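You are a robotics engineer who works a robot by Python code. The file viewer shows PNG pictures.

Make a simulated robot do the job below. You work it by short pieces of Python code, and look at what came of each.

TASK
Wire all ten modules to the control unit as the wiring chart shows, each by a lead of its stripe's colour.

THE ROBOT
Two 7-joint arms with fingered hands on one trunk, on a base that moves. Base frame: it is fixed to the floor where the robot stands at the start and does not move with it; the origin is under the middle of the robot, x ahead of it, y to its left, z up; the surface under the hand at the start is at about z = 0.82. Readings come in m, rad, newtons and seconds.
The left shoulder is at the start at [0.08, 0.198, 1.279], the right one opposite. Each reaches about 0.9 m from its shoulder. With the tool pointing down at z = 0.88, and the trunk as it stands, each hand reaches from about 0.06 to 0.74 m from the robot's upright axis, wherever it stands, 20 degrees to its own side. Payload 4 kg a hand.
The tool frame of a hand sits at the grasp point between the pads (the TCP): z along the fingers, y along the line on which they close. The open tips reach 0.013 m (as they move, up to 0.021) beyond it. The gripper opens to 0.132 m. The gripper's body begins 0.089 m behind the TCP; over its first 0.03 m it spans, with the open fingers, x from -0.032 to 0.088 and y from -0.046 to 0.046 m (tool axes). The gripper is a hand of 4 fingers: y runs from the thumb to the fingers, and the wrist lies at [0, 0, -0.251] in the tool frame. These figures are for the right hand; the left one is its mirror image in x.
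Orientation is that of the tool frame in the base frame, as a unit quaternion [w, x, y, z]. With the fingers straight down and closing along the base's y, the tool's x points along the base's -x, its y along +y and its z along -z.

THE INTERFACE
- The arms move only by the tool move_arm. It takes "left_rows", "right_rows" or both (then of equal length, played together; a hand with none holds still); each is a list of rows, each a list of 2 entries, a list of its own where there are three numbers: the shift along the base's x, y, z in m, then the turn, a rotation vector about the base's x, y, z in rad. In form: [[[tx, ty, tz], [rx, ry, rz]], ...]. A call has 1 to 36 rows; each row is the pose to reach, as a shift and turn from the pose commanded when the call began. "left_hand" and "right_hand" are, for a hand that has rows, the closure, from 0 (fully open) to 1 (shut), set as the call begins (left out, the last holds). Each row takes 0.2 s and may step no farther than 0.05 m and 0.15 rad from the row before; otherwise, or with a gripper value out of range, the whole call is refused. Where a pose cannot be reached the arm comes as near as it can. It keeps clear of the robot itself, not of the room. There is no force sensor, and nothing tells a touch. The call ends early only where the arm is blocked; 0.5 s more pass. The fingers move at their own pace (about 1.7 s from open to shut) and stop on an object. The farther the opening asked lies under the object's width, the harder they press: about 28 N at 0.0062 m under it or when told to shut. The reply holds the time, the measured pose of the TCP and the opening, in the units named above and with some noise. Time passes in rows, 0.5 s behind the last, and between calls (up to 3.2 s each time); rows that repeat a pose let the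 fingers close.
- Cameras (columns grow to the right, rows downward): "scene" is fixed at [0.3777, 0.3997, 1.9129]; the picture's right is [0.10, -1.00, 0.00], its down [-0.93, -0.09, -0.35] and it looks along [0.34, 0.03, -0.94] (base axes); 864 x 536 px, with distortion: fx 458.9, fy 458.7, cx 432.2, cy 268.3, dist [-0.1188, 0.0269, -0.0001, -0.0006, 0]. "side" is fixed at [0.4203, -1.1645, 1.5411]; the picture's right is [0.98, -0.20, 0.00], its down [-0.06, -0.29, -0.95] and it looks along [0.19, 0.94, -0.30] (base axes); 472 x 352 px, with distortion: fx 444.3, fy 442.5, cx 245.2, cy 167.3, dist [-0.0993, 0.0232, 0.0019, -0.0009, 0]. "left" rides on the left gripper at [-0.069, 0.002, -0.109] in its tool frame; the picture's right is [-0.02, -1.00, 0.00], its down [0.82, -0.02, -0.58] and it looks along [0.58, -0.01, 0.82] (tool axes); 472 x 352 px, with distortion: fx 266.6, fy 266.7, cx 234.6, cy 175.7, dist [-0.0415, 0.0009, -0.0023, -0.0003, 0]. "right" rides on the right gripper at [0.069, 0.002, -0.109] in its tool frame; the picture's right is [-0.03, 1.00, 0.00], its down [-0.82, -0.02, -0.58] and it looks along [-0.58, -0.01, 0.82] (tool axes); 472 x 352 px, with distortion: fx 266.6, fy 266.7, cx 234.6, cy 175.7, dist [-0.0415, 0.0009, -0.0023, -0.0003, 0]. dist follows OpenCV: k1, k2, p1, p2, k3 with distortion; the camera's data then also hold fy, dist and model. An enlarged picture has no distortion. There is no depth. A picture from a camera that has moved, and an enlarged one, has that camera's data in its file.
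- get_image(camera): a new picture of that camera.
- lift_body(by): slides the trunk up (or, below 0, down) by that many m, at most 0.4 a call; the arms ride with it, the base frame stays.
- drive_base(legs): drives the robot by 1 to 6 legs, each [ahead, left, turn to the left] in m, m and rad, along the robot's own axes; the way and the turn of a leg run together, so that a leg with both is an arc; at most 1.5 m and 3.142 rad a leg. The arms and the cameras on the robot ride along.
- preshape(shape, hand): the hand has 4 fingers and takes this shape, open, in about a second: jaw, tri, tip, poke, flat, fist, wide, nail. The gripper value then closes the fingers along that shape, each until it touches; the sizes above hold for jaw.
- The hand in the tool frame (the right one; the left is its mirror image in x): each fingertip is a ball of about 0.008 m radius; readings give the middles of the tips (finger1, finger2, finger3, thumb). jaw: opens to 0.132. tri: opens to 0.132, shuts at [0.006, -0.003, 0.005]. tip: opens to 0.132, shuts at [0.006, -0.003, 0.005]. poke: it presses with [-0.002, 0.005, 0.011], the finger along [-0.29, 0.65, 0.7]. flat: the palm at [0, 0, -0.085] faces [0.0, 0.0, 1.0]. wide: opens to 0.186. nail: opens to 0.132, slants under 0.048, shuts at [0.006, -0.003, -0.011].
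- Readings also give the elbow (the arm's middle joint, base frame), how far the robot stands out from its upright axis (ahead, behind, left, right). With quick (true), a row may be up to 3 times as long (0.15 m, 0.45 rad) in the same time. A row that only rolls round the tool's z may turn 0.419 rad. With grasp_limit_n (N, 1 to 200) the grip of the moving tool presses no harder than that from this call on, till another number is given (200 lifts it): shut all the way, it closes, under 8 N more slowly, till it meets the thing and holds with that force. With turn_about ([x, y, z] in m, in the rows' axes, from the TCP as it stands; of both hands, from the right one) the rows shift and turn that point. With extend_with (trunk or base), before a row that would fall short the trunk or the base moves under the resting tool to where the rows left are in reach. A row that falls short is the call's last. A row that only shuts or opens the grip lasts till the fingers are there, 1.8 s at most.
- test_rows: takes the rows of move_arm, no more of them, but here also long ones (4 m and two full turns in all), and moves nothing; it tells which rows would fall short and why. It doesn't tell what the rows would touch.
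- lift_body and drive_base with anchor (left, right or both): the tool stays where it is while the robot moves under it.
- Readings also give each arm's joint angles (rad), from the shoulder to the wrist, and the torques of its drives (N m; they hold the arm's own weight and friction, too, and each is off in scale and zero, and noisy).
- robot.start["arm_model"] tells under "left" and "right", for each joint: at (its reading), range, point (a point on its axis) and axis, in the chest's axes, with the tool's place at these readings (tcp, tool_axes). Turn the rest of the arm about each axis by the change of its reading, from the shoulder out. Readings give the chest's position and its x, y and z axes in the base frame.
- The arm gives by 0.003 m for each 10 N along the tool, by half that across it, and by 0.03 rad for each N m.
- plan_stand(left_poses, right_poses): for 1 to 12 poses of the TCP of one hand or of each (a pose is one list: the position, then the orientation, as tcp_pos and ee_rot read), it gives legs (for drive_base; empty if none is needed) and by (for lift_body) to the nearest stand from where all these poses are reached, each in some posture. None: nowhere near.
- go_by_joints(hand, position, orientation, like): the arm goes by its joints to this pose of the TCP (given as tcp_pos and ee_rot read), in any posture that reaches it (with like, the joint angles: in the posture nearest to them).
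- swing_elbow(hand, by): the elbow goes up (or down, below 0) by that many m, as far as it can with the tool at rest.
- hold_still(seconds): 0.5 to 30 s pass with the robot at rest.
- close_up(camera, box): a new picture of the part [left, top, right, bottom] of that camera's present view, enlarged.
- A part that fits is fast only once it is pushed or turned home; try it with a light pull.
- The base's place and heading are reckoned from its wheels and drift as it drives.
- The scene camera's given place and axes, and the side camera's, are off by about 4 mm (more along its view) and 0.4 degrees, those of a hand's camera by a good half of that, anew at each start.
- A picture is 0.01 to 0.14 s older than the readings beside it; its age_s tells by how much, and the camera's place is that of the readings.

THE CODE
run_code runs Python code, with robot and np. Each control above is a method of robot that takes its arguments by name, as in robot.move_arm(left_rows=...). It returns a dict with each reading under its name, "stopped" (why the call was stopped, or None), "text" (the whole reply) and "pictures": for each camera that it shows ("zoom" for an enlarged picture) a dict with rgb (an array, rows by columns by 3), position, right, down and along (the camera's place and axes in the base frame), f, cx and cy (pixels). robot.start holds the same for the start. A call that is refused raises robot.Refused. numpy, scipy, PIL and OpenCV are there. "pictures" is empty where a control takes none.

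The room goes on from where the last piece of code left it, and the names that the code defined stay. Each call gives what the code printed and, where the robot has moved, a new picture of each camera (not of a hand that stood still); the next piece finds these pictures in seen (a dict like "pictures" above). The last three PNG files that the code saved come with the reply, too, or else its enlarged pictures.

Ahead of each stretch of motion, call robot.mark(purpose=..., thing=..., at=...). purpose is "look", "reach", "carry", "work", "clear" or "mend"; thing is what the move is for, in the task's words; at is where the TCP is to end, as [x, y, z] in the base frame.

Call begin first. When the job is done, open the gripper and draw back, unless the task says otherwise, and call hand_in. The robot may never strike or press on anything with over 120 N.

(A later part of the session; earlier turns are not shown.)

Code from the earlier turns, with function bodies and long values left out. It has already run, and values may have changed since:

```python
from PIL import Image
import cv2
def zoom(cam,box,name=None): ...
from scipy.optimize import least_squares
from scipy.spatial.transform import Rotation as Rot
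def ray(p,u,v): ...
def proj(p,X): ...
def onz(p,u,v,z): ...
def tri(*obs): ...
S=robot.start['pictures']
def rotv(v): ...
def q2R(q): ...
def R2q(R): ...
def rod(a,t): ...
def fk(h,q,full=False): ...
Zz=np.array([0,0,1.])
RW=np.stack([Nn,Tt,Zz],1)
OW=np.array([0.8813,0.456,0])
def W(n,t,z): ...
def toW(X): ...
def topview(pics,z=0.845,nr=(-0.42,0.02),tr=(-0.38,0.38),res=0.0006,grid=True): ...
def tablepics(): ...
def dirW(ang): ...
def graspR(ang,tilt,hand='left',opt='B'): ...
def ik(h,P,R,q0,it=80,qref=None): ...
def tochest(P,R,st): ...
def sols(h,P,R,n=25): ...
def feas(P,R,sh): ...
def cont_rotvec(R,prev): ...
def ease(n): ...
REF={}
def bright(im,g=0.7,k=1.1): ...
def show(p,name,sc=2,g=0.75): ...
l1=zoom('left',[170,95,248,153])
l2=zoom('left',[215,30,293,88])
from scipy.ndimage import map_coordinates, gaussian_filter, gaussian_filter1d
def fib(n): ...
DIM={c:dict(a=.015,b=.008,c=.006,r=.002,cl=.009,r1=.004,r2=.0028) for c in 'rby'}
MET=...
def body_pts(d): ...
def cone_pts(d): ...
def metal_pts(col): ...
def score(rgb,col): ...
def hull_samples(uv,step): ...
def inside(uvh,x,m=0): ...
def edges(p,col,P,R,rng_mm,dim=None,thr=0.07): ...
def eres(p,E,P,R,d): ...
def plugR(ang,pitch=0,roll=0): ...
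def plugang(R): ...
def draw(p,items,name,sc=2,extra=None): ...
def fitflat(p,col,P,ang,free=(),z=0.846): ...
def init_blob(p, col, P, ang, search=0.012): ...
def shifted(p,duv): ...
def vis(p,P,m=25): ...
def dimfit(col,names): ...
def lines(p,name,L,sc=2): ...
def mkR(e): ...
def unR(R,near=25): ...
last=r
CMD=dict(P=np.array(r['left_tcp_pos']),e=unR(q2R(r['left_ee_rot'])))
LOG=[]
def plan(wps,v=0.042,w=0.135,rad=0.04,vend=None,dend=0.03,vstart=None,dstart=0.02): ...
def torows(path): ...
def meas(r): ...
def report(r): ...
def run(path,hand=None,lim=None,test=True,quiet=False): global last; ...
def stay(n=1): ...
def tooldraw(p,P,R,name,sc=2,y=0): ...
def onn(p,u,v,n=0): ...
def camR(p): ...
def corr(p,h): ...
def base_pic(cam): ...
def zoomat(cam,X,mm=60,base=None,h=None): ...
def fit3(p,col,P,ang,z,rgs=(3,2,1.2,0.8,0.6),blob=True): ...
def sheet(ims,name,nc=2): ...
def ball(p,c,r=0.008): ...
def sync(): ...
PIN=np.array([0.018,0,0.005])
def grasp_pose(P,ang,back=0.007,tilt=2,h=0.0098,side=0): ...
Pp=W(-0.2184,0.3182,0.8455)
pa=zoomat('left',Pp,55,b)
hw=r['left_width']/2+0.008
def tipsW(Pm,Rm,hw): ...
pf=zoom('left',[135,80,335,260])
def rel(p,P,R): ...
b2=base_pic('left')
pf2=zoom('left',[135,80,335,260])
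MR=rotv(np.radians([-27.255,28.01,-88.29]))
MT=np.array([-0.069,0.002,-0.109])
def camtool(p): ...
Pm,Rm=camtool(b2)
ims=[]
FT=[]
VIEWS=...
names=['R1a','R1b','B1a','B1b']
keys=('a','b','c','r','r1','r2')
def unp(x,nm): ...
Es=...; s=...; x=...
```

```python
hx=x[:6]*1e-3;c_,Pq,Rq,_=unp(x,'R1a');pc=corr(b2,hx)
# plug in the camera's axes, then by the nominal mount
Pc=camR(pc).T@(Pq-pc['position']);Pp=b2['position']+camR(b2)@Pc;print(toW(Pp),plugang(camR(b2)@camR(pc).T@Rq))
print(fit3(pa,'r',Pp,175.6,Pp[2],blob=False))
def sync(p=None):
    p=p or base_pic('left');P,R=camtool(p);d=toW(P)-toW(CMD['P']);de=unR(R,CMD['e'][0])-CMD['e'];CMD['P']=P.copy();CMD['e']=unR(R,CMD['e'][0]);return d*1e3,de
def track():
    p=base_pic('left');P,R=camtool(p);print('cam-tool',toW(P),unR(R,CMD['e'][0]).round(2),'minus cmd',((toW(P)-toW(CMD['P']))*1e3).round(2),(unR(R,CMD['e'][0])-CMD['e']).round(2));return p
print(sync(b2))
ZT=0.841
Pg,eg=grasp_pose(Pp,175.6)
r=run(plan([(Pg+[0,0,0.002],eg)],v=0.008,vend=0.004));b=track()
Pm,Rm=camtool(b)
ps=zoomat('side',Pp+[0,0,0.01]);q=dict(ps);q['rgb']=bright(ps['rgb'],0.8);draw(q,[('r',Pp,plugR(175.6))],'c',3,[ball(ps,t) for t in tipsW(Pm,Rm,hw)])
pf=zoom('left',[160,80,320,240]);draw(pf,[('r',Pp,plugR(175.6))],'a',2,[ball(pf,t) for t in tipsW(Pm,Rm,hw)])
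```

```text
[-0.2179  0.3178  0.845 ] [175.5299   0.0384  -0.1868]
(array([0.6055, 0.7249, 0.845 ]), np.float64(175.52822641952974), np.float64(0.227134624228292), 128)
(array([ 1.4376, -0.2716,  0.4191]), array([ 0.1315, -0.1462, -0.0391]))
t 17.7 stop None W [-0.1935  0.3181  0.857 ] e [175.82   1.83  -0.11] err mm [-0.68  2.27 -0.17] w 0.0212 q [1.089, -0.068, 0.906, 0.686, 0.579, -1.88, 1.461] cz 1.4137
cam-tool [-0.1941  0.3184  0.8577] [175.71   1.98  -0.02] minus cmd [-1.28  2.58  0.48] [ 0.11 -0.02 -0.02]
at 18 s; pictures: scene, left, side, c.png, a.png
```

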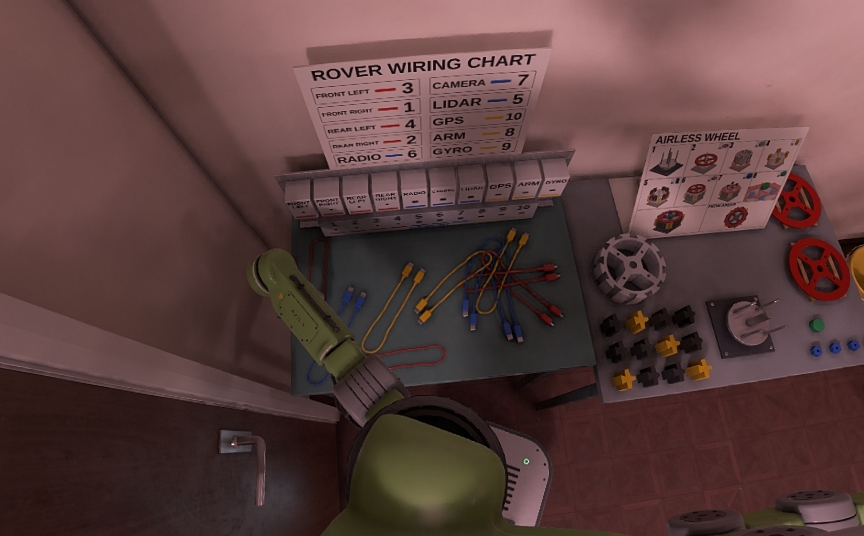

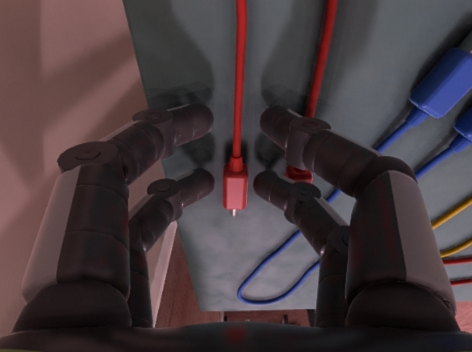

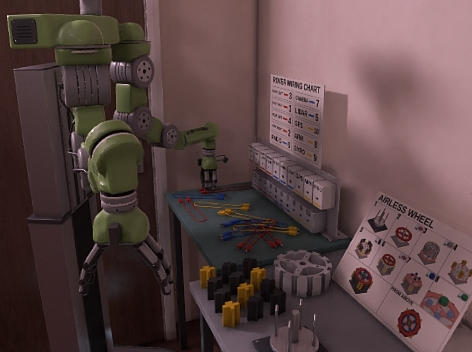

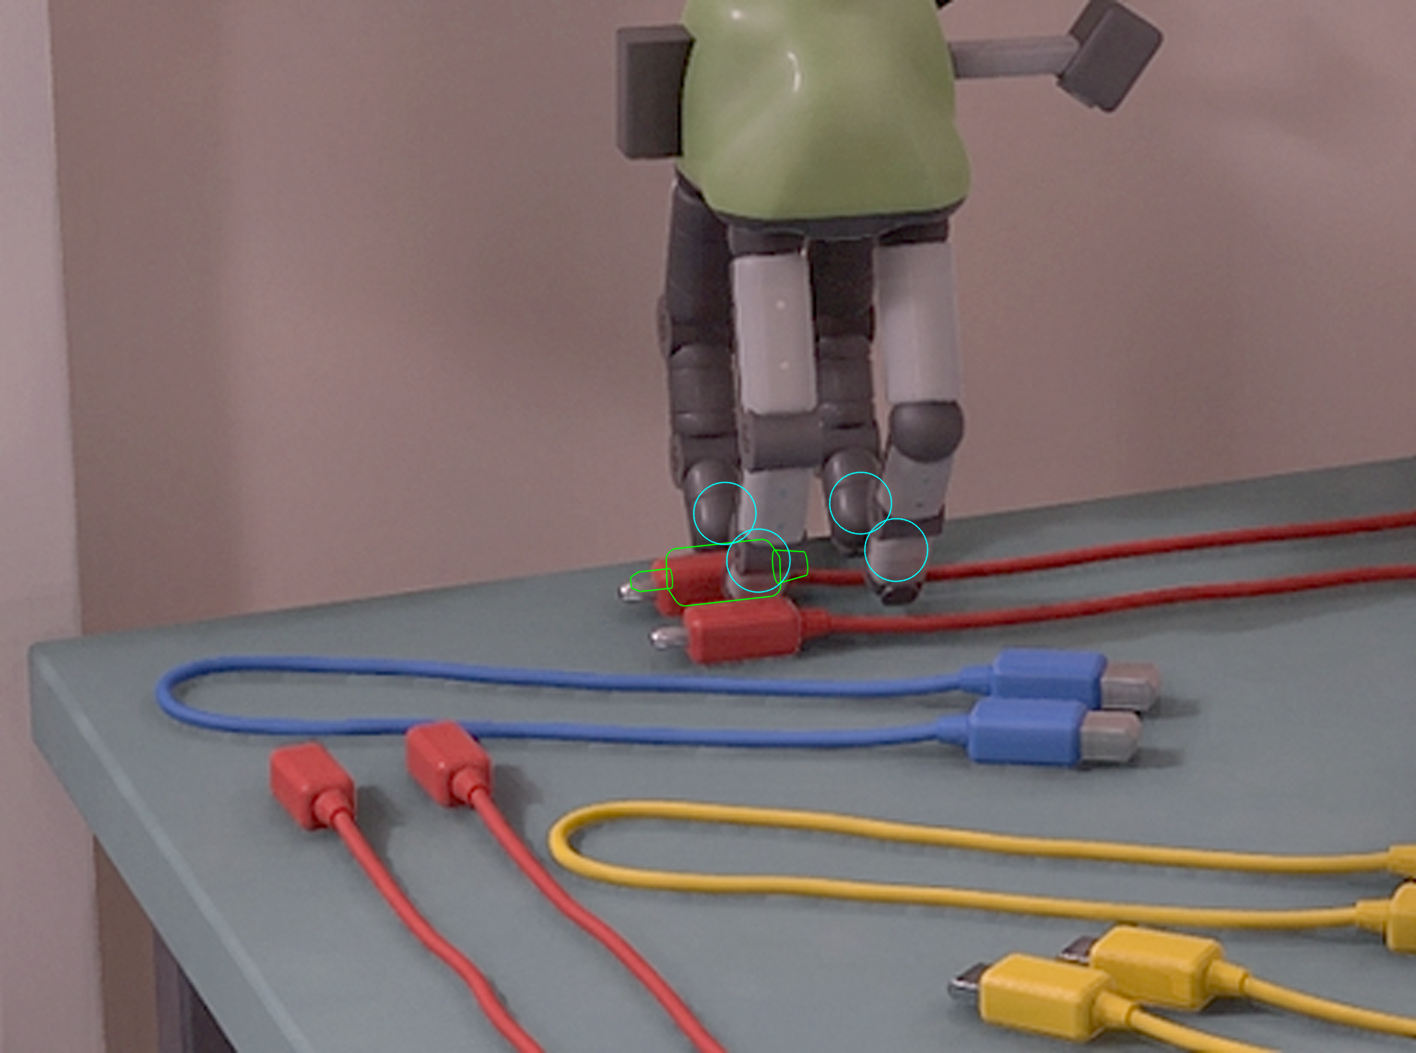

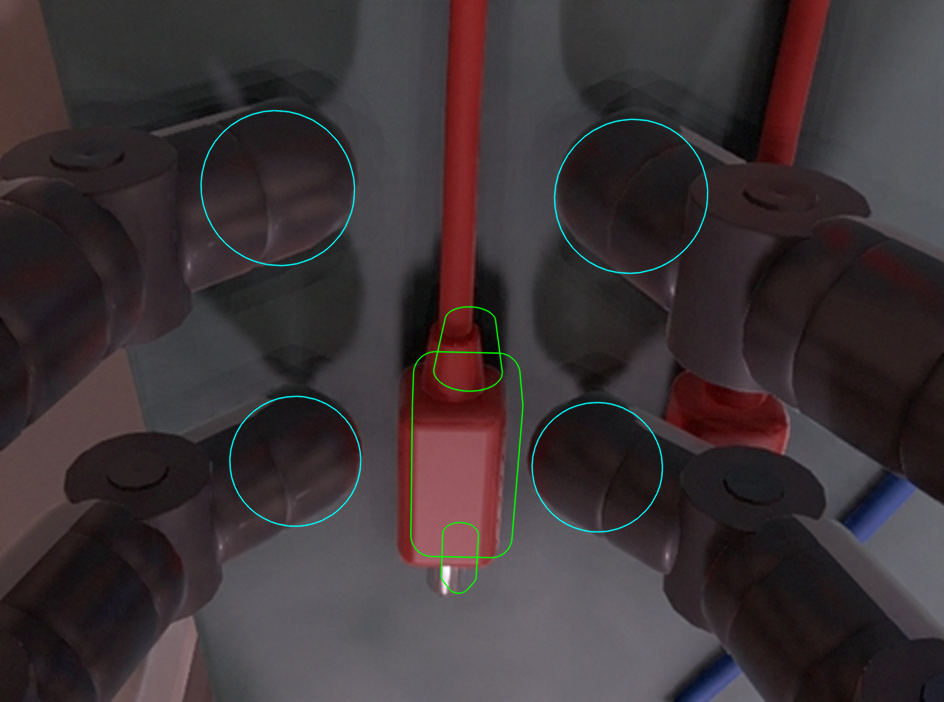

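```python
def at_cmd(p,P=None,R=None):
    # the picture with its camera placed by the commanded tool pose
    P=CMD['P'] if P is None else P;R=mkR(CMD['e']) if R is None else R
    q=dict(p);q['position']=P+R@MT;q['right'],q['down'],q['along']=(R@MR).T;return q
def fit6(ps,col,P,R,sig=(1e3,1e3,1e3,1e3,1e3,1e3),rgs=(2.5,1.5,1,0.6,0.4),P0=None,R0=None):
    # prior sigmas: mm along n,t,z ; deg about the plug's x (roll), y (pitch), z (yaw)
    P0=P if P0 is None else P0;R0=R if R0 is None else R0
    x=np.r_[(P-P0)@RW*1e3,Rot.from_matrix(R0.T@R).as_rotvec(degrees=True)];sig=np.array(sig,float)
    un=lambda x:(P0+RW@x[:3]*1e-3,R0@rotv(np.radians(x[3:])))
    for rg in rgs:
        Es=[edges(p,col,*un(x),rg) for p in ps]
        def f(x):
            r_=np.concatenate([eres(p,E,*un(x),DIM[col]) for p,E in zip(ps,Es)]);return np.r_[np.sign(r_)*np.sqrt(2*0.49*(np.sqrt(1+r_**2/0.49)-1))/1.2,x/sig]
        s=least_squares(f,x);x=s.x
    sd=np.sqrt(np.diag(np.linalg.inv(s.jac.T@s.jac)))
    return un(x)+(dict(med=round(float(np.median(abs(s.fun[:-6]))*1.2),2),n=len(s.fun)-6,sd=sd.round(2).tolist()),)
pa2=at_cmd(zoomat('left',Pp,50,b))
P6,R6,inf=fit6([pa2],'r',Pp,plugR(175.6),sig=(1e3,1e3,1e3,.05,.05,1e3));print(toW(P6),plugang(R6),inf)
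pin=CMD['P']+mkR(CMD['e'])@PIN;print('pinch in plug axes mm',R6.T@(pin-P6)*1e3)
P7,R7,inf=fit6([pa2],'r',P6,R6);print(toW(P7),plugang(R7),inf)
draw(pa2,[('r',P6,R6)],'a')
```

```text
[-0.219   0.3172  0.8439] [175.3763   0.0031  -0.0029] {'med': 0.26, 'n': 126, 'sd': [0.2, 0.02, 0.22, 0.05, 0.05, 0.12]}
pinch in plug axes mm [-8.088  -0.7234  8.8772]
[-0.2192  0.3172  0.8437] [175.3153   0.7819  -0.3971] {'med': 0.22, 'n': 126, 'sd': [0.26, 0.03, 0.34, 0.57, 0.78, 0.14]}
at 18 s; pictures: a.png
```

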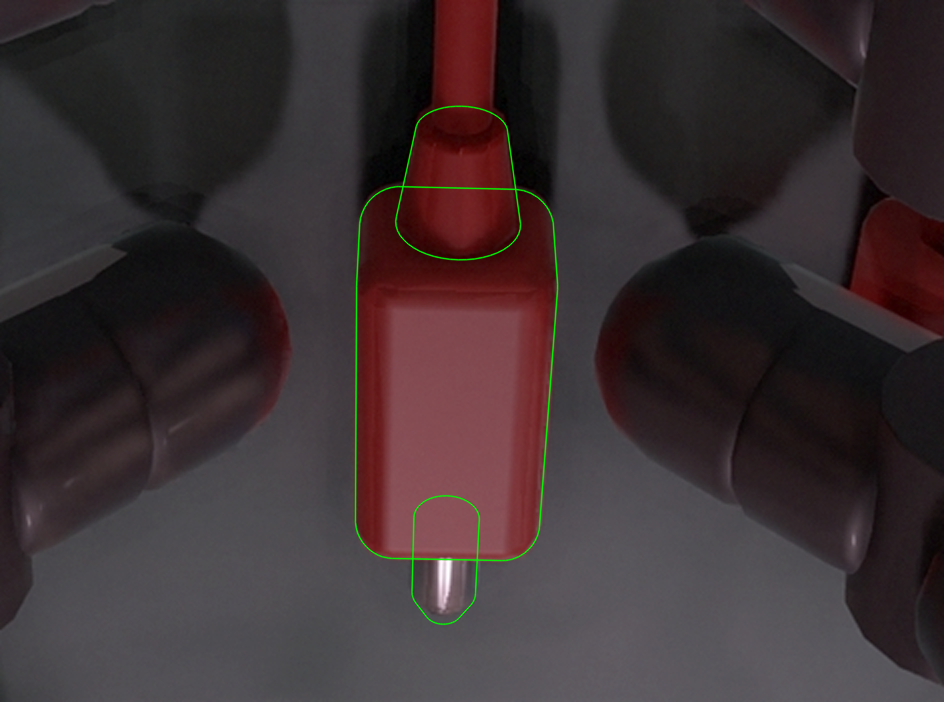

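```python
def gpose(P,ang,back=0.0075,tilt=0.5,up=0.003,side=0):
    e=np.array([ang,tilt,0.]);pin=P+up*Zz-back*dirW(ang)+side*dirW(ang+90)
    return pin-mkR(e)@PIN,e
Pg,eg=gpose(P6,175.4)
r=run(plan([(Pg,eg)],v=0.003));b=track()
pa2=at_cmd(zoomat('left',P6,50,at_cmd(b)))
P6b,R6b,inf=fit6([pa2],'r',P6,R6,sig=(1e3,1e3,1e3,.05,.05,1e3));print(toW(P6b),plugang(R6b),inf)
pin=CMD['P']+mkR(CMD['e'])@PIN;print('pinch in plug axes mm',R6b.T@(pin-P6b)*1e3, r['left_joint torques'],LOG[-2]['left_joint torques'])
draw(pa2,[('r',P6b,R6b)],'a')
ps=zoomat('side',Pp+[0,0,0.01]);q=dict(ps);q['rgb']=bright(ps['rgb'],0.7)[110:250,150:350];show(q,'c',6,1)
```

```text
t 18.6 stop None W [-0.1947  0.3164  0.8545] e [175.25   0.44  -0.26] err mm [-1.17  1.31  2.73] w 0.022 q [1.096, -0.086, 0.895, 0.723, 0.586, -1.866, 1.438] cz 1.4094
cam-tool [-0.194   0.3159  0.854 ] [175.4    0.68  -0.16] minus cmd [-0.47  0.79  2.26] [-0.    0.18 -0.16]
[-0.2186  0.3173  0.8421] [175.477    0.0027  -0.0038] {'med': 0.2, 'n': 126, 'sd': [0.19, 0.02, 0.21, 0.05, 0.05, 0.12]}
pinch in plug axes mm [-7.1275  0.1376  4.8118] [-0.71, 9.15, 9.78, 4.48, 0.03, 0.13, 0.05] [-0.64, 11.04, 12.17, 6.09, -0.1, 0.01, 0.05]
at 19 s; pictures: scene, left, side, a.png, c.png
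```

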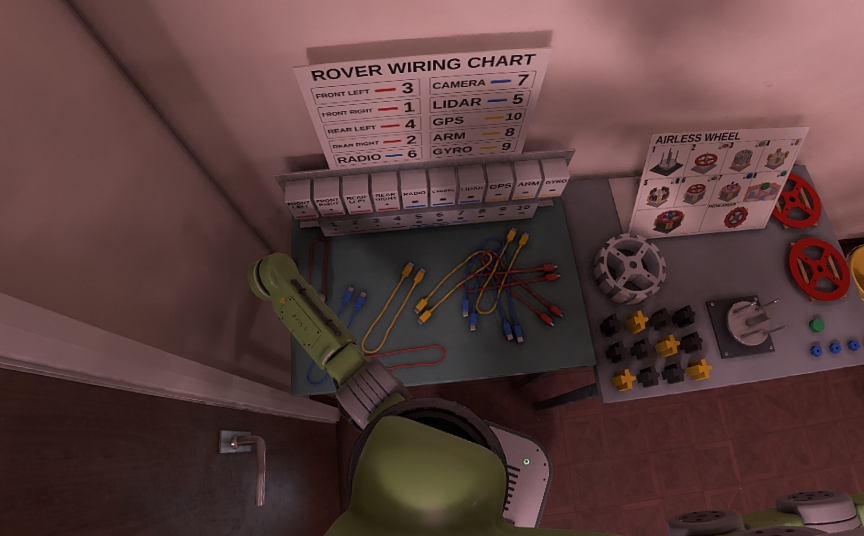

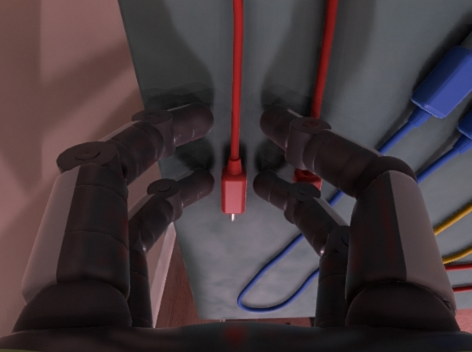

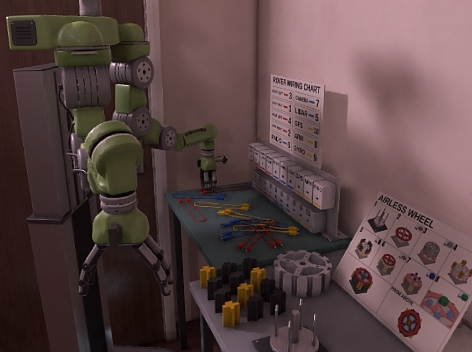

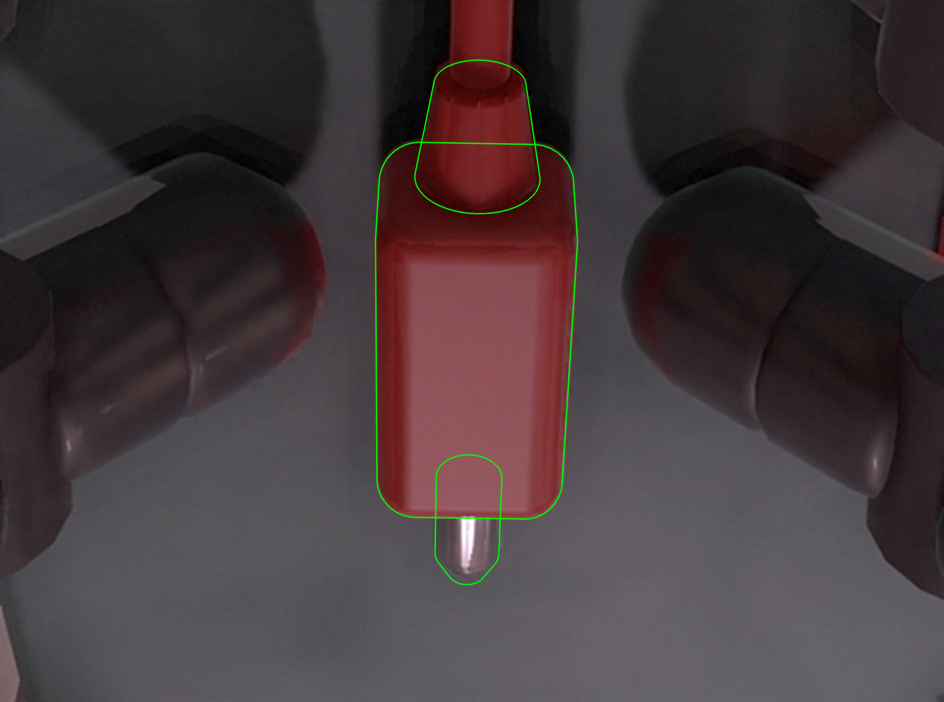

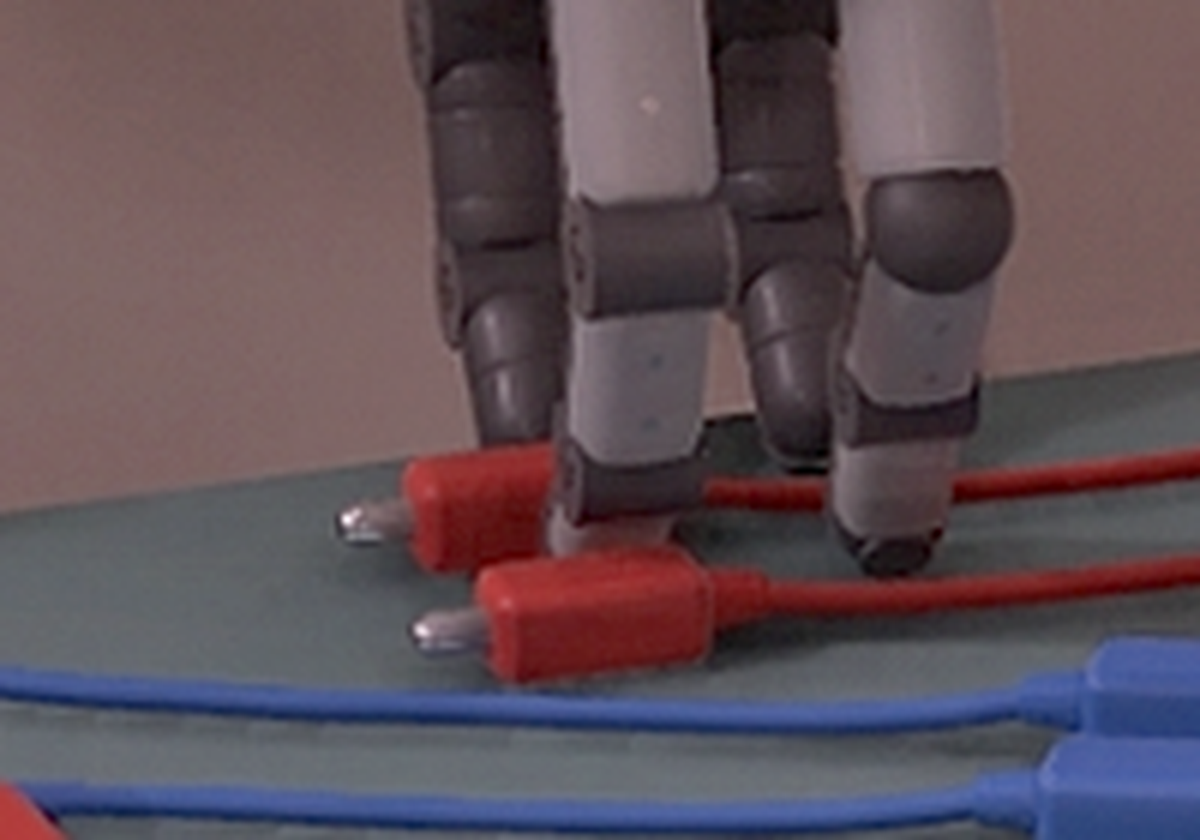

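```python
MT=np.array([-0.069,0.002,-0.109])-0.0027*MR[:,2]
P1=CMD['P']+0.0016*Zz-0.001*dirW(175.4)
r=run(np.tile(np.r_[P1,CMD['e']],(3,1)),hand=0.95);print(r['left_fingertips'])
b=at_cmd(base_pic('left'));pa2=at_cmd(zoomat('left',P6,50,b))
P6b,R6b,inf=fit6([pa2],'r',P6,R6);print(toW(P6b),plugang(R6b),inf)
pin=CMD['P']+mkR(CMD['e'])@PIN;print('pinch in plug axes mm',R6b.T@(pin-P6b)*1e3, r['left_joint torques'])
draw(pa2,[('r',P6b,R6b)],'a')
```

```text
t 19.6 stop None W [-0.1932  0.3169  0.8531] e [175.37   0.69  -0.04] err mm [-0.63  1.9  -0.27] w 0.0114 q [1.093, -0.084, 0.895, 0.719, 0.586, -1.866, 1.442] cz 1.4094
[[-0.0186, 0.0024, -0.0004], [0.018, 0.0117, 0.0042], [0.0177, -0.0119, 0.0042], [-0.0174, -0.0059, 0.0009]]
[-0.221   0.317   0.8421] [174.5717  44.3853   5.5403] {'med': 0.67, 'n': 124, 'sd': [0.35, 0.09, 0.48, 1.39, 1.98, 0.78]}
pinch in plug axes mm [-2.9222  0.6944 11.8902] [-0.13, 11.36, 12.32, 5.44, -0.11, 0.03, 0.04]
at 20 s; pictures: scene, left, side, a.png
```

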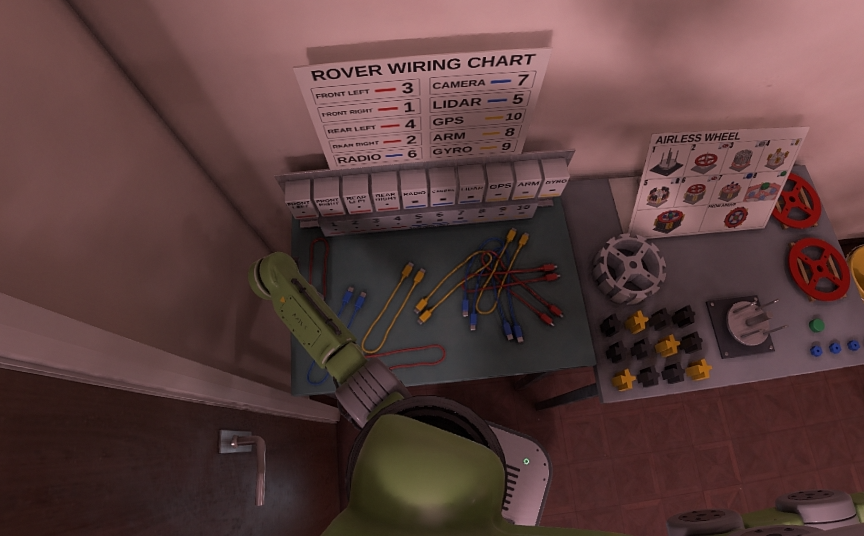

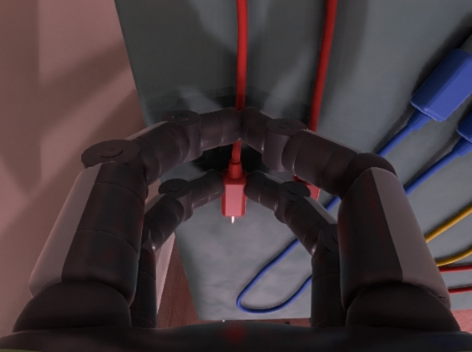

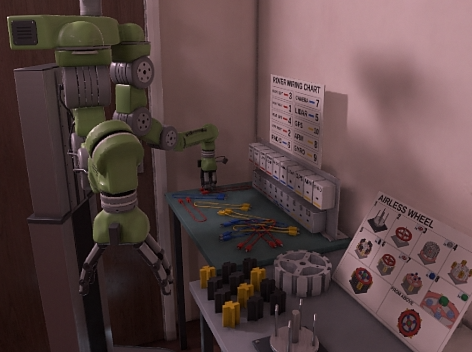

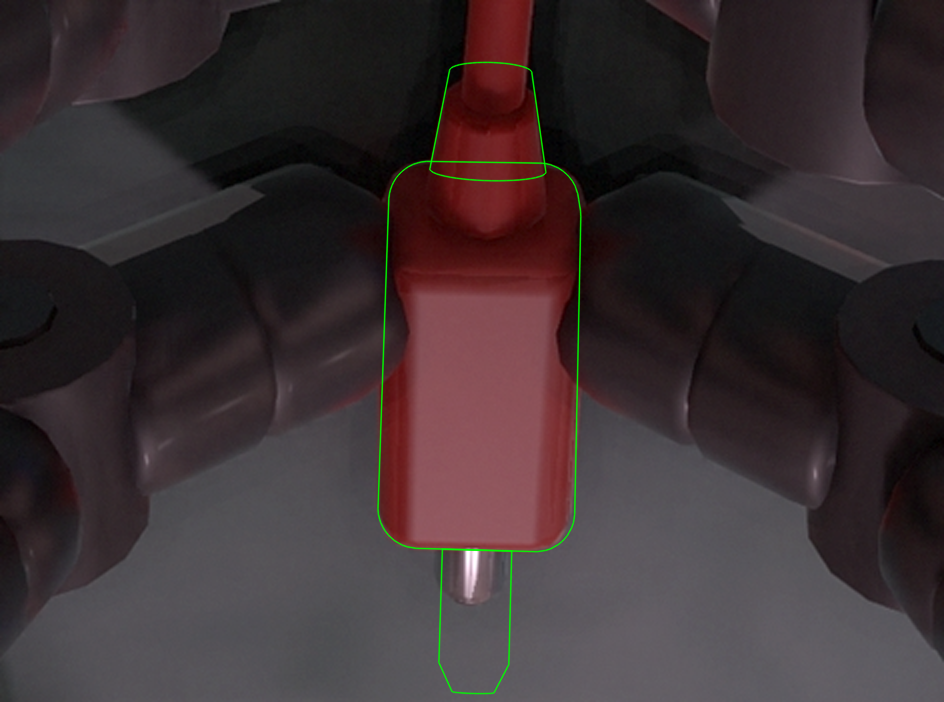

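```python
_edges0=edges
def edges(p,col,P,R,rng_mm,dim=None,thr=0.07):
    out=[]
    for part,i,j,w,n,xm,ppm in _edges0(p,col,P,R,rng_mm,dim,thr):
        ok=np.ones(len(i),bool)
        for c0,rad in p.get('mask',[]):
            u=proj(p,c0)[0];ok&=np.linalg.norm(xm-u,axis=1)>rad*p['f']/((c0-p['position'])@p['along'])
        out.append((part,i[ok],j[ok],w[ok],n[ok],xm[ok],ppm))
    return out
def fmask(p,P=None,R=None):
    P=CMD['P'] if P is None else P;R=mkR(CMD['e']) if R is None else R
    p['mask']=[(P+R@np.array([0.018,s*0.012,0.0042]),0.0092) for s in(1,-1)];return p
fmask(pa2)
for sp in (0.05,3,10):
    P6b,R6b,inf=fit6([pa2],'r',W(-0.2186,0.3172,0.8462),R6,sig=(1e3,1e3,1e3,sp,sp,1e3),rgs=(1.5,1,0.6,0.4));print(toW(P6b),plugang(R6b),inf,R6b.T@(pin-P6b)*1e3)
draw(pa2,[('r',P6b,R6b)],'a')
ps=zoomat('side',Pp+[0,0,0.01]);q=dict(ps);q['rgb']=bright(ps['rgb'],0.7)[110:250,150:350];show(q,'c',6,1)
```

```text
[-0.2173  0.317   0.8469] [174.9605   0.0034  -0.0047] {'med': 0.26, 'n': 73, 'sd': [0.23, 0.03, 0.25, 0.05, 0.05, 0.12]} [-6.7999 -0.0525  1.5999]
[-0.2174  0.3171  0.8469] [174.8765   0.1403  -0.6936] {'med': 0.27, 'n': 73, 'sd': [0.49, 0.05, 0.64, 0.86, 1.24, 0.17]} [-6.83   -0.0642  1.6645]
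[-0.2174  0.3171  0.8469] [174.8669   0.1661  -0.7629] {'med': 0.27, 'n': 73, 'sd': [0.52, 0.05, 0.69, 0.9, 1.35, 0.18]} [-6.8372 -0.0657  1.6787]
at 20 s; pictures: a.png, c.png
```

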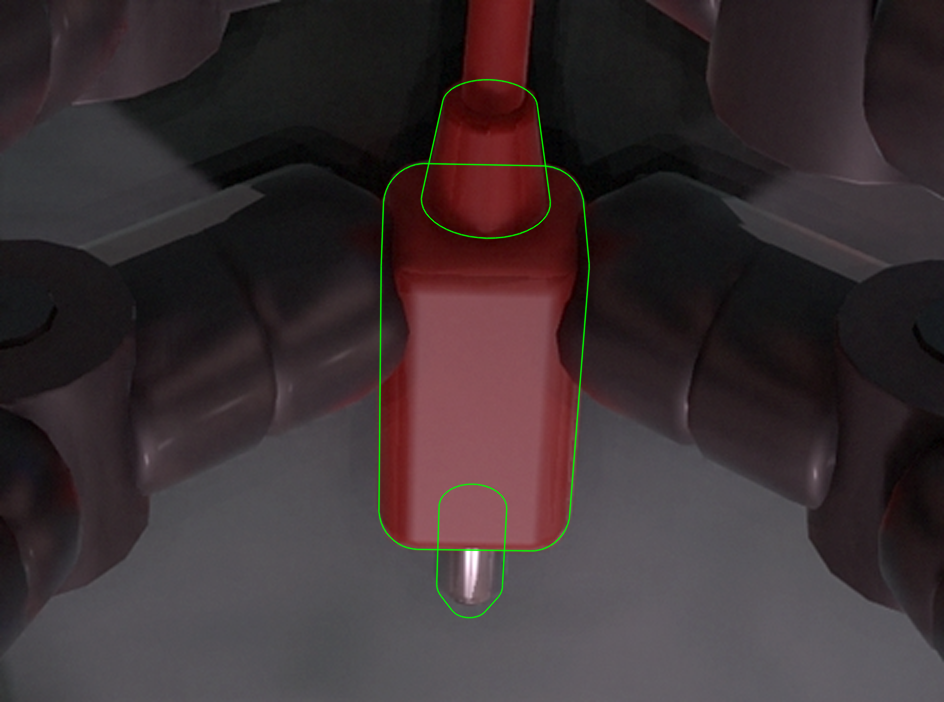

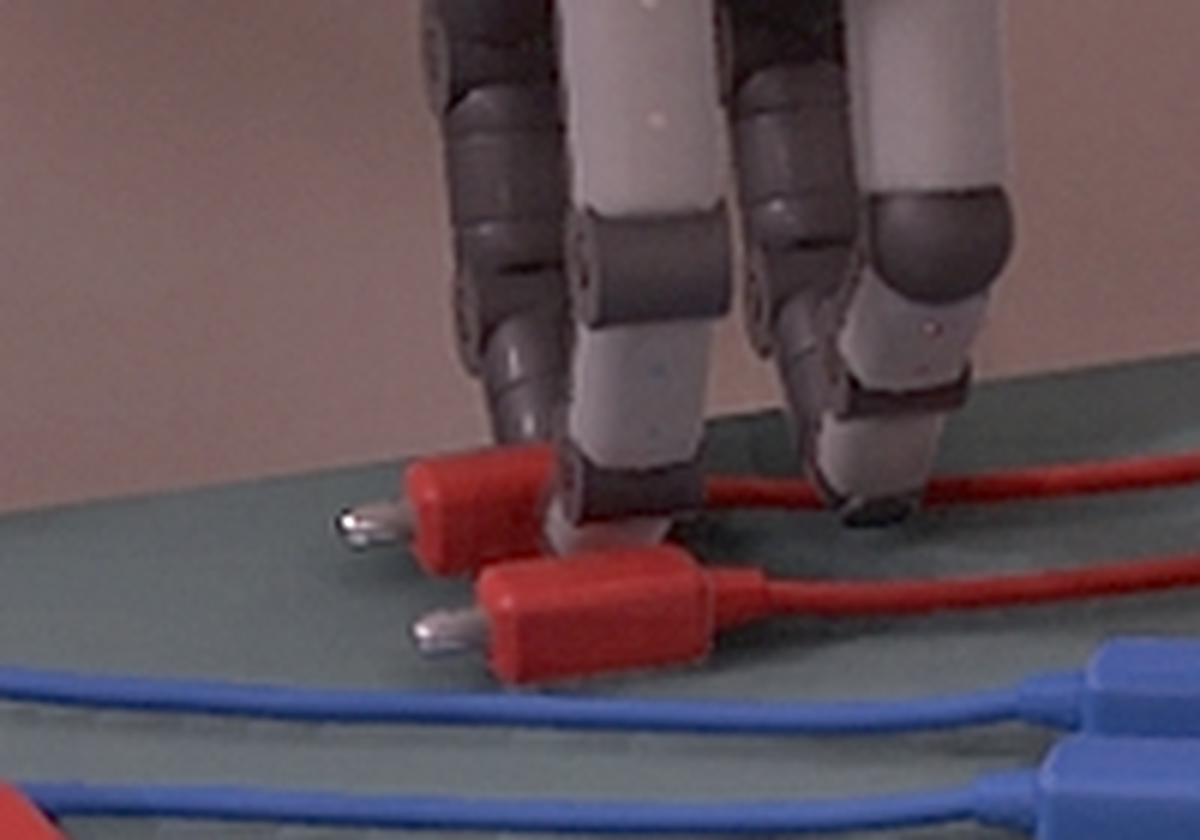

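```python
MODS=['FL','FR','RL','RR','RADIO','CAMERA','LIDAR','GPS','ARM','GYRO']
SOCK={**{i+1:np.array([0,0.234-0.052*i,0.8815]) for i in range(10)},**{m_:np.array([0,0.288-0.064*i,0.9835]) for i,m_ in enumerate(MODS)}}
def scol(k): i=k-1 if isinstance(k,int) else MODS.index(k);return 'r' if i<4 else 'b' if i<7 else 'y'
def faceimg(p,c,half=(0.014,0.011),res=1e-4,Wf=None):
    Wf=Wf or (lambda X:OW+X@RW.T)
    ts=np.arange(half[0],-half[0]-1e-9,-res);zs=np.arange(half[1],-half[1]-1e-9,-res)
    G=np.stack(np.meshgrid(zs,ts,indexing='ij'),-1).reshape(-1,2);X=Wf(np.c_[np.full(len(G),c[0]),c[1]+G[:,1],c[2]+G[:,0]])
    uv=proj(p,X).reshape(len(zs),len(ts),2).astype(np.float32)
    return cv2.remap(p['rgb'],uv[...,0],uv[...,1],cv2.INTER_CUBIC,borderMode=cv2.BORDER_REPLICATE),ts,zs
def findsock(p,k,c=None,Wf=None,half=(0.014,0.011)):
    c=SOCK[k] if c is None else c;im,ts,zs=faceimg(p,c,half,Wf=Wf);g=gaussian_filter(im.astype(float).max(-1),1.5)
    bg=np.percentile(g,70);lo=np.percentile(g,1.5);m=(g<(bg+lo)/2).astype(np.uint8)
    n,lab,st,ce=cv2.connectedComponentsWithStats(m)
    if n<2 or lo>0.6*bg: return None
    d=np.linalg.norm(ce[1:]-np.array(g.shape[::-1])/2,axis=1)+1e3*(st[1:,4]<800);i=1+d.argmin();x0,y0,w,h,a=st[i]
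    if x0==0 or y0==0 or x0+w==g.shape[1] or y0+h==g.shape[0]: return None
    q=np.array([c[0],c[1]+ts[0]-ce[i,0]*1e-4,c[2]+zs[0]-ce[i,1]*1e-4])
    return dict(uv=proj(p,Wf(q[None]) if Wf else W(*q))[0],q=q,w=w*.1,h=h*.1,a=a*.01,im=im)
OBS=[]
for cam in ('sc','sd'):
    for p in REF[cam]:
        for k in SOCK:
            if vis(p,W(*SOCK[k]),20):
                f=findsock(p,k,half=(0.02,0.012) if cam=='sd' else (0.014,0.012))
                if f: OBS.append((cam,p,k,f))
for cam in ('sc','sd'): print(cam,[(o[2],(np.round((o[3]['q']-SOCK[o[2]])[1:]*1e3,1)).tolist(),round(o[3]['w'],1),round(o[3]['h'],1)) for o in OBS if o[0]==cam])
sheet([cv2.resize(bright(o[3]['im']),None,fx=.5,fy=.5) for o in OBS],'a',8)
```

```text
sc [(1, [-0.3, -0.7], np.float64(6.8), np.float64(6.6)), (2, [-0.3, -0.7], np.float64(6.8), np.float64(6.7)), (3, [-0.4, -0.7], np.float64(6.8), np.float64(6.9)), (4, [-0.4, -0.8], np.float64(6.8), np.float64(6.9)), ('FL', [-0.5, 3.1], np.float64(7.0), np.float64(7.0)), ('FR', [-0.4, 3.0], np.float64(7.0), np.float64(7.0)), ('RL', [-0.4, 3.0], np.float64(7.1), np.float64(7.0)), ('RR', [-0.4, 2.9], np.float64(7.1), np.float64(7.1)), ('RADIO', [-0.3, 2.8], np.float64(13.5), np.float64(9.8)), (3, [-0.2, -0.9], np.float64(6.8), np.float64(6.8)), (4, [-0.2, -1.0], np.float64(6.8), np.float64(6.8)), (5, [-0.2, -1.1], np.float64(13.2), np.float64(9.6)), (6, [-0.3, -1.1], np.float64(13.2), np.float64(9.7)), (7, [-0.2, -1.2], np.float64(13.3), np.float64(9.6)), (8, [-0.2, -1.3], np.float64(13.5), np.float64(6.2)), ('RL', [-0.3, 2.9], np.float64(7.0), np.float64(7.0)), ('RR', [-0.2, 2.8], np.float64(7.2), np.float64(7.3)), ('RADIO', [-0.1, 2.7], np.float64(13.4), np.float64(9.7)), ('CAMERA', [-0.1, 2.7], np.float64(13.5), np.float64(9.7)), ('LIDAR', [-0.1, 2.6],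 np.float64(13.4), np.float64(9.8)), (6, [-0.3, -1.2], np.float64(13.3), np.float64(9.7)), (7, [-0.3, -1.3], np.float64(13.2), np.float64(9.5)), (8, [-0.4, -1.4], np.float64(13.6), np.float64(6.2)), (9, [-0.4, -1.2], np.float64(13.6), np.float64(6.1)), (10, [-0.6, -1.4], np.float64(13.6), np.float64(6.1)), ('CAMERA', [-0.2, 2.6], np.float64(13.5), np.float64(9.7)), ('LIDAR', [-0.2, 2.6], np.float64(13.5), np.float64(9.8)), ('GPS', [-0.3, 2.5], np.float64(13.6), np.float64(6.3)), ('ARM', [-0.4, 2.4], np.float64(13.7), np.float64(6.2)), ('GYRO', [-0.3, 2.6], np.float64(13.7), np.float64(6.3))]
sd [(1, [-1.0, -0.1], np.float64(6.9), np.float64(6.8)), (2, [-0.7, -0.2], np.float64(6.7), np.float64(6.7)), (3, [-0.6, -0.2], np.float64(7.2), np.float64(6.8)), (4, [-0.3, -0.3], np.float64(6.8), np.float64(6.8)), (5, [-0.0, -0.3], np.float64(13.4), np.float64(9.6)), ('FL', [-3.3, 2.7], np.float64(3.5), np.float64(4.9)), ('FR', [-1.3, 3.0], np.float64(7.1), np.float64(7.0)), ('RL', [-1.0, 3.0], np.float64(7.0), np.float64(6.9)), ('RR', [-0.7, 2.9], np.float64(7.3), np.float64(7.1)), ('RADIO', [-0.5, 2.9], np.float64(13.5), np.float64(9.7)), ('CAMERA', [-0.2, 2.8], np.float64(13.4), np.float64(9.7)), ('LIDAR', [0.0, 2.8], np.float64(13.4), np.float64(9.6)), ('GPS', [0.2, 2.8], np.float64(13.8), np.float64(6.2)), ('ARM', [0.5, 2.7], np.float64(13.8), np.float64(6.2)), (4, [-0.1, -0.5], np.float64(6.9), np.float64(6.9)), (5, [0.2, -0.6], np.float64(13.4), np.float64(9.7)), (6, [0.2, -0.6], np.float64(13.5), np.float64(9.7)), (7, [0.5, -0.7], np.float64(13.4), np.float64(9.5)), (8, [0.7, -0.8], np.float64(13.9), np.float64(6.4)), (9, [0.6, -0.8], np.float64(13.7), np.float64(6.1)), ('RADIO', [-0.3, 2.8], np.float64(13.5), np.float64(9.9)), ('CAMERA', [-0.0, 2.7], np.float64(13.5), np.float64(9.7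)), ('LIDAR', [0.3, 2.7], np.float64(13.4), np.float64(9.7)), ('GPS', [0.5, 2.6], np.float64(13.7), np.float64(6.3)), ('ARM', [0.6, 2.5], np.float64(13.8), np.float64(6.2)), ('GYRO', [0.6, 2.5], np.float64(13.7), np.float64(6.3)), (5, [0.0, -0.3], np.float64(13.3), np.float64(9.6)), (6, [0.0, -0.4], np.float64(13.6), np.float64(9.7)), (7, [0.3, -0.5], np.float64(13.3), np.float64(9.4)), (8, [0.4, -0.5], np.float64(13.9), np.float64(6.3)), (9, [0.3, -0.5], np.float64(13.5), np.float64(6.0)), (10, [0.6, -0.6], np.float64(13.7), np.float64(6.0)), ('GYRO', [0.3, 2.8], np.float64(13.7), np.float64(6.2))]
at 20 s; pictures: a.png
```

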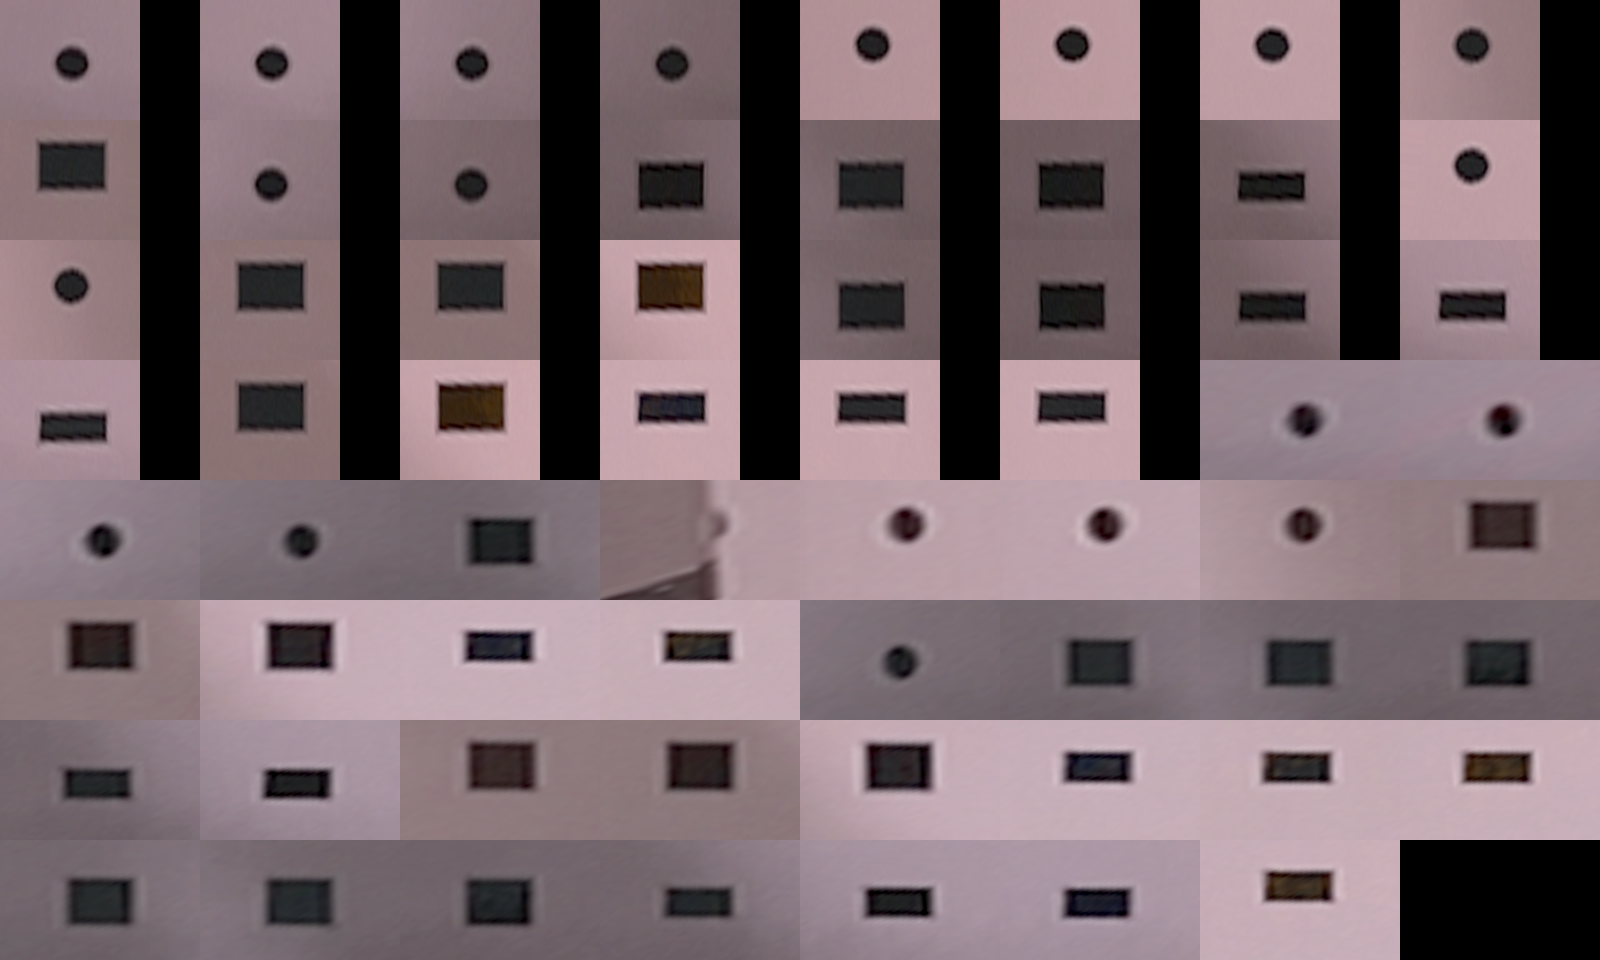

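```python
for k in SOCK: SOCK[k][2]=0.881 if isinstance(k,int) else 0.986
OB=[o for o in OBS if not(o[0]=='sd' and o[2]=='FL')]
def f(x):
    o=[]
    for cam,p,k,ff in OB:
        X=SOCK[k]+(0 if isinstance(k,int) else np.array([x[12],0,x[13]])*1e-3)
        o.append(proj(corr(p,(x[:6] if cam=='sc' else x[6:12])*1e-3),W(*X))[0]-ff['uv'])
    return np.r_[np.concatenate(o)/0.25,x[:12]/np.array([4,4,6,7,7,7]*2),x[12:]/2]
s=least_squares(f,np.zeros(14));print(s.x.round(2),np.std(s.fun[:-14])*.25)
CC={'scene':s.x[:6]*1e-3,'side':s.x[6:12]*1e-3}
for m_ in MODS: SOCK[m_]+=np.array([s.x[12],0,s.x[13]])*1e-3
def fzoom(cam,X,mm=60): return corr(zoomat(cam,X,mm,S[cam],CC[cam]),CC[cam])
# plug in the tool frame
def intool(P,R): Rc=mkR(CMD['e']);return Rc.T@(P-CMD['P']),Rc.T@R
P6b,R6b,inf=fit6([pa2],'r',P6b,R6b,sig=(1e3,1e3,1e3,.3,.3,1e3),rgs=(0.6,0.4));G=intool(P6b,R6b);print(G)
def toolfor(P,R,G,near=25): Rt=R@G[1].T;return P-Rt@G[0],unR(Rt,near)
MET['r'].update(l=0.0092)
def pre(k,gap,col):  # plug centre with its tip `gap` before socket k
    return W(*(SOCK[k]-[DIM[col]['a']+MET[col]['l']+gap,0,0]))
Pe,ee=toolfor(pre(1,0.022,'r'),plugR(0),G);print(toW(Pe),ee)
robot.mark(purpose='carry',thing='red plug to port 1',at=Pe.tolist())
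e0=CMD['e'].copy()
path=plan([(CMD['P']+0.045*Zz,e0),(W(-0.19,0.275,0.915),[90,.5,0]),(W(-0.14,0.24,0.90),[15,.5,0]),(Pe,ee)],vstart=0.012,vend=0.012,rad=0.06);print(len(path))
r=run(path)
```

```text
[ 0.99  1.08 -0.14  1.11 -1.05 -0.71  2.73  0.15 -0.86  0.02 -1.57 -0.15  0.19  0.2 ] 0.1378043067611866
(array([0.0248, 0.    , 0.0067]), array([[ 0.9999,  0.0092,  0.006 ],
       [ 0.0093, -0.9999, -0.0133],
       [ 0.0058,  0.0134, -0.9999]]))
[-0.0699  0.2337  0.8876] [0.5296 0.3415 0.7632]
32
t 26.5 stop None W [-0.07    0.2345  0.8868] e [0.42 0.39 0.42] err mm [-0.13  0.85 -0.77] w 0.0065 q [0.815, 0.269, 0.569, 0.775, 0.634, -1.957, -1.29] cz 1.4099
at 27 s; pictures: scene, left, side
```

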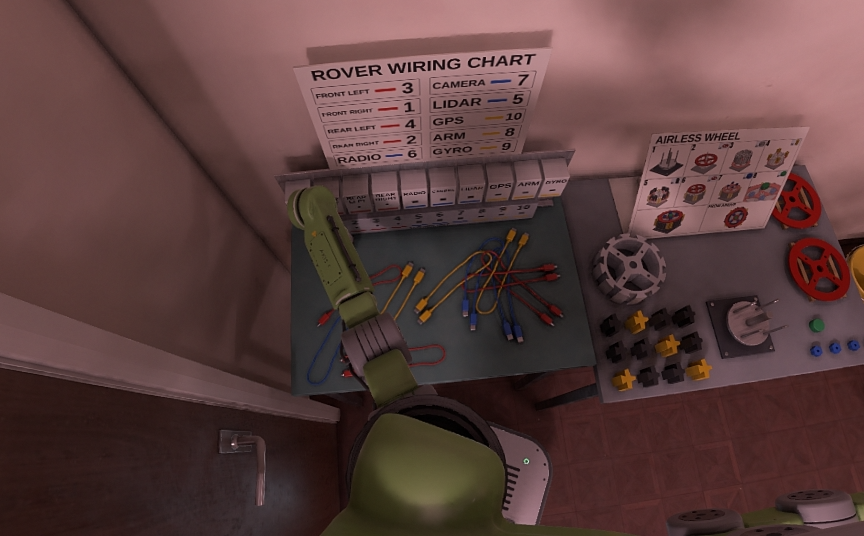

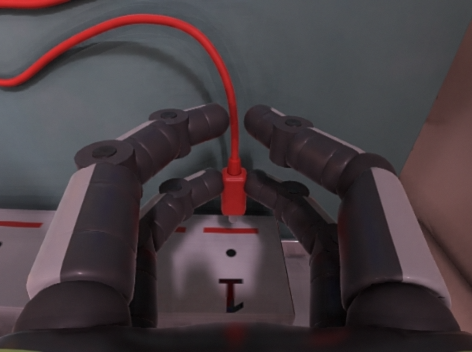

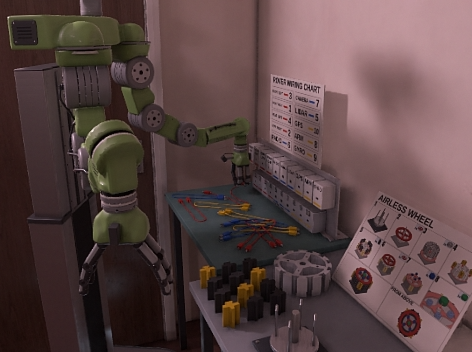

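```python
print(r['left_fingertips'])
def held(G): Rc=mkR(CMD['e']);return CMD['P']+Rc@G[0],Rc@G[1]
b=at_cmd(base_pic('left'));Ph,Rh=held(G)
pa=fmask(at_cmd(zoomat('left',Ph,52,b)))
draw(pa,[('r',Ph,Rh)],'a')
ps=fzoom('side',Ph);q=dict(ps);q['rgb']=bright(ps['rgb'],0.8);im=draw(q,[('r',Ph,Rh)],None,5,[W(*SOCK[1])[None]]);Image.fromarray(im[450:1300,600:1800]).save('b.png')
pk=at_cmd(zoomat('left',W(*SOCK[1]),70,b));draw(pk,[],'c',2,[W(*SOCK[1])[None]])
```

```text
[[-0.0186, 0.0111, 0.0044], [0.0178, 0.0117, 0.0046], [0.0179, -0.012, 0.0058], [-0.0183, -0.011, 0.0057]]
at 27 s; pictures: a.png, b.png, c.png
```

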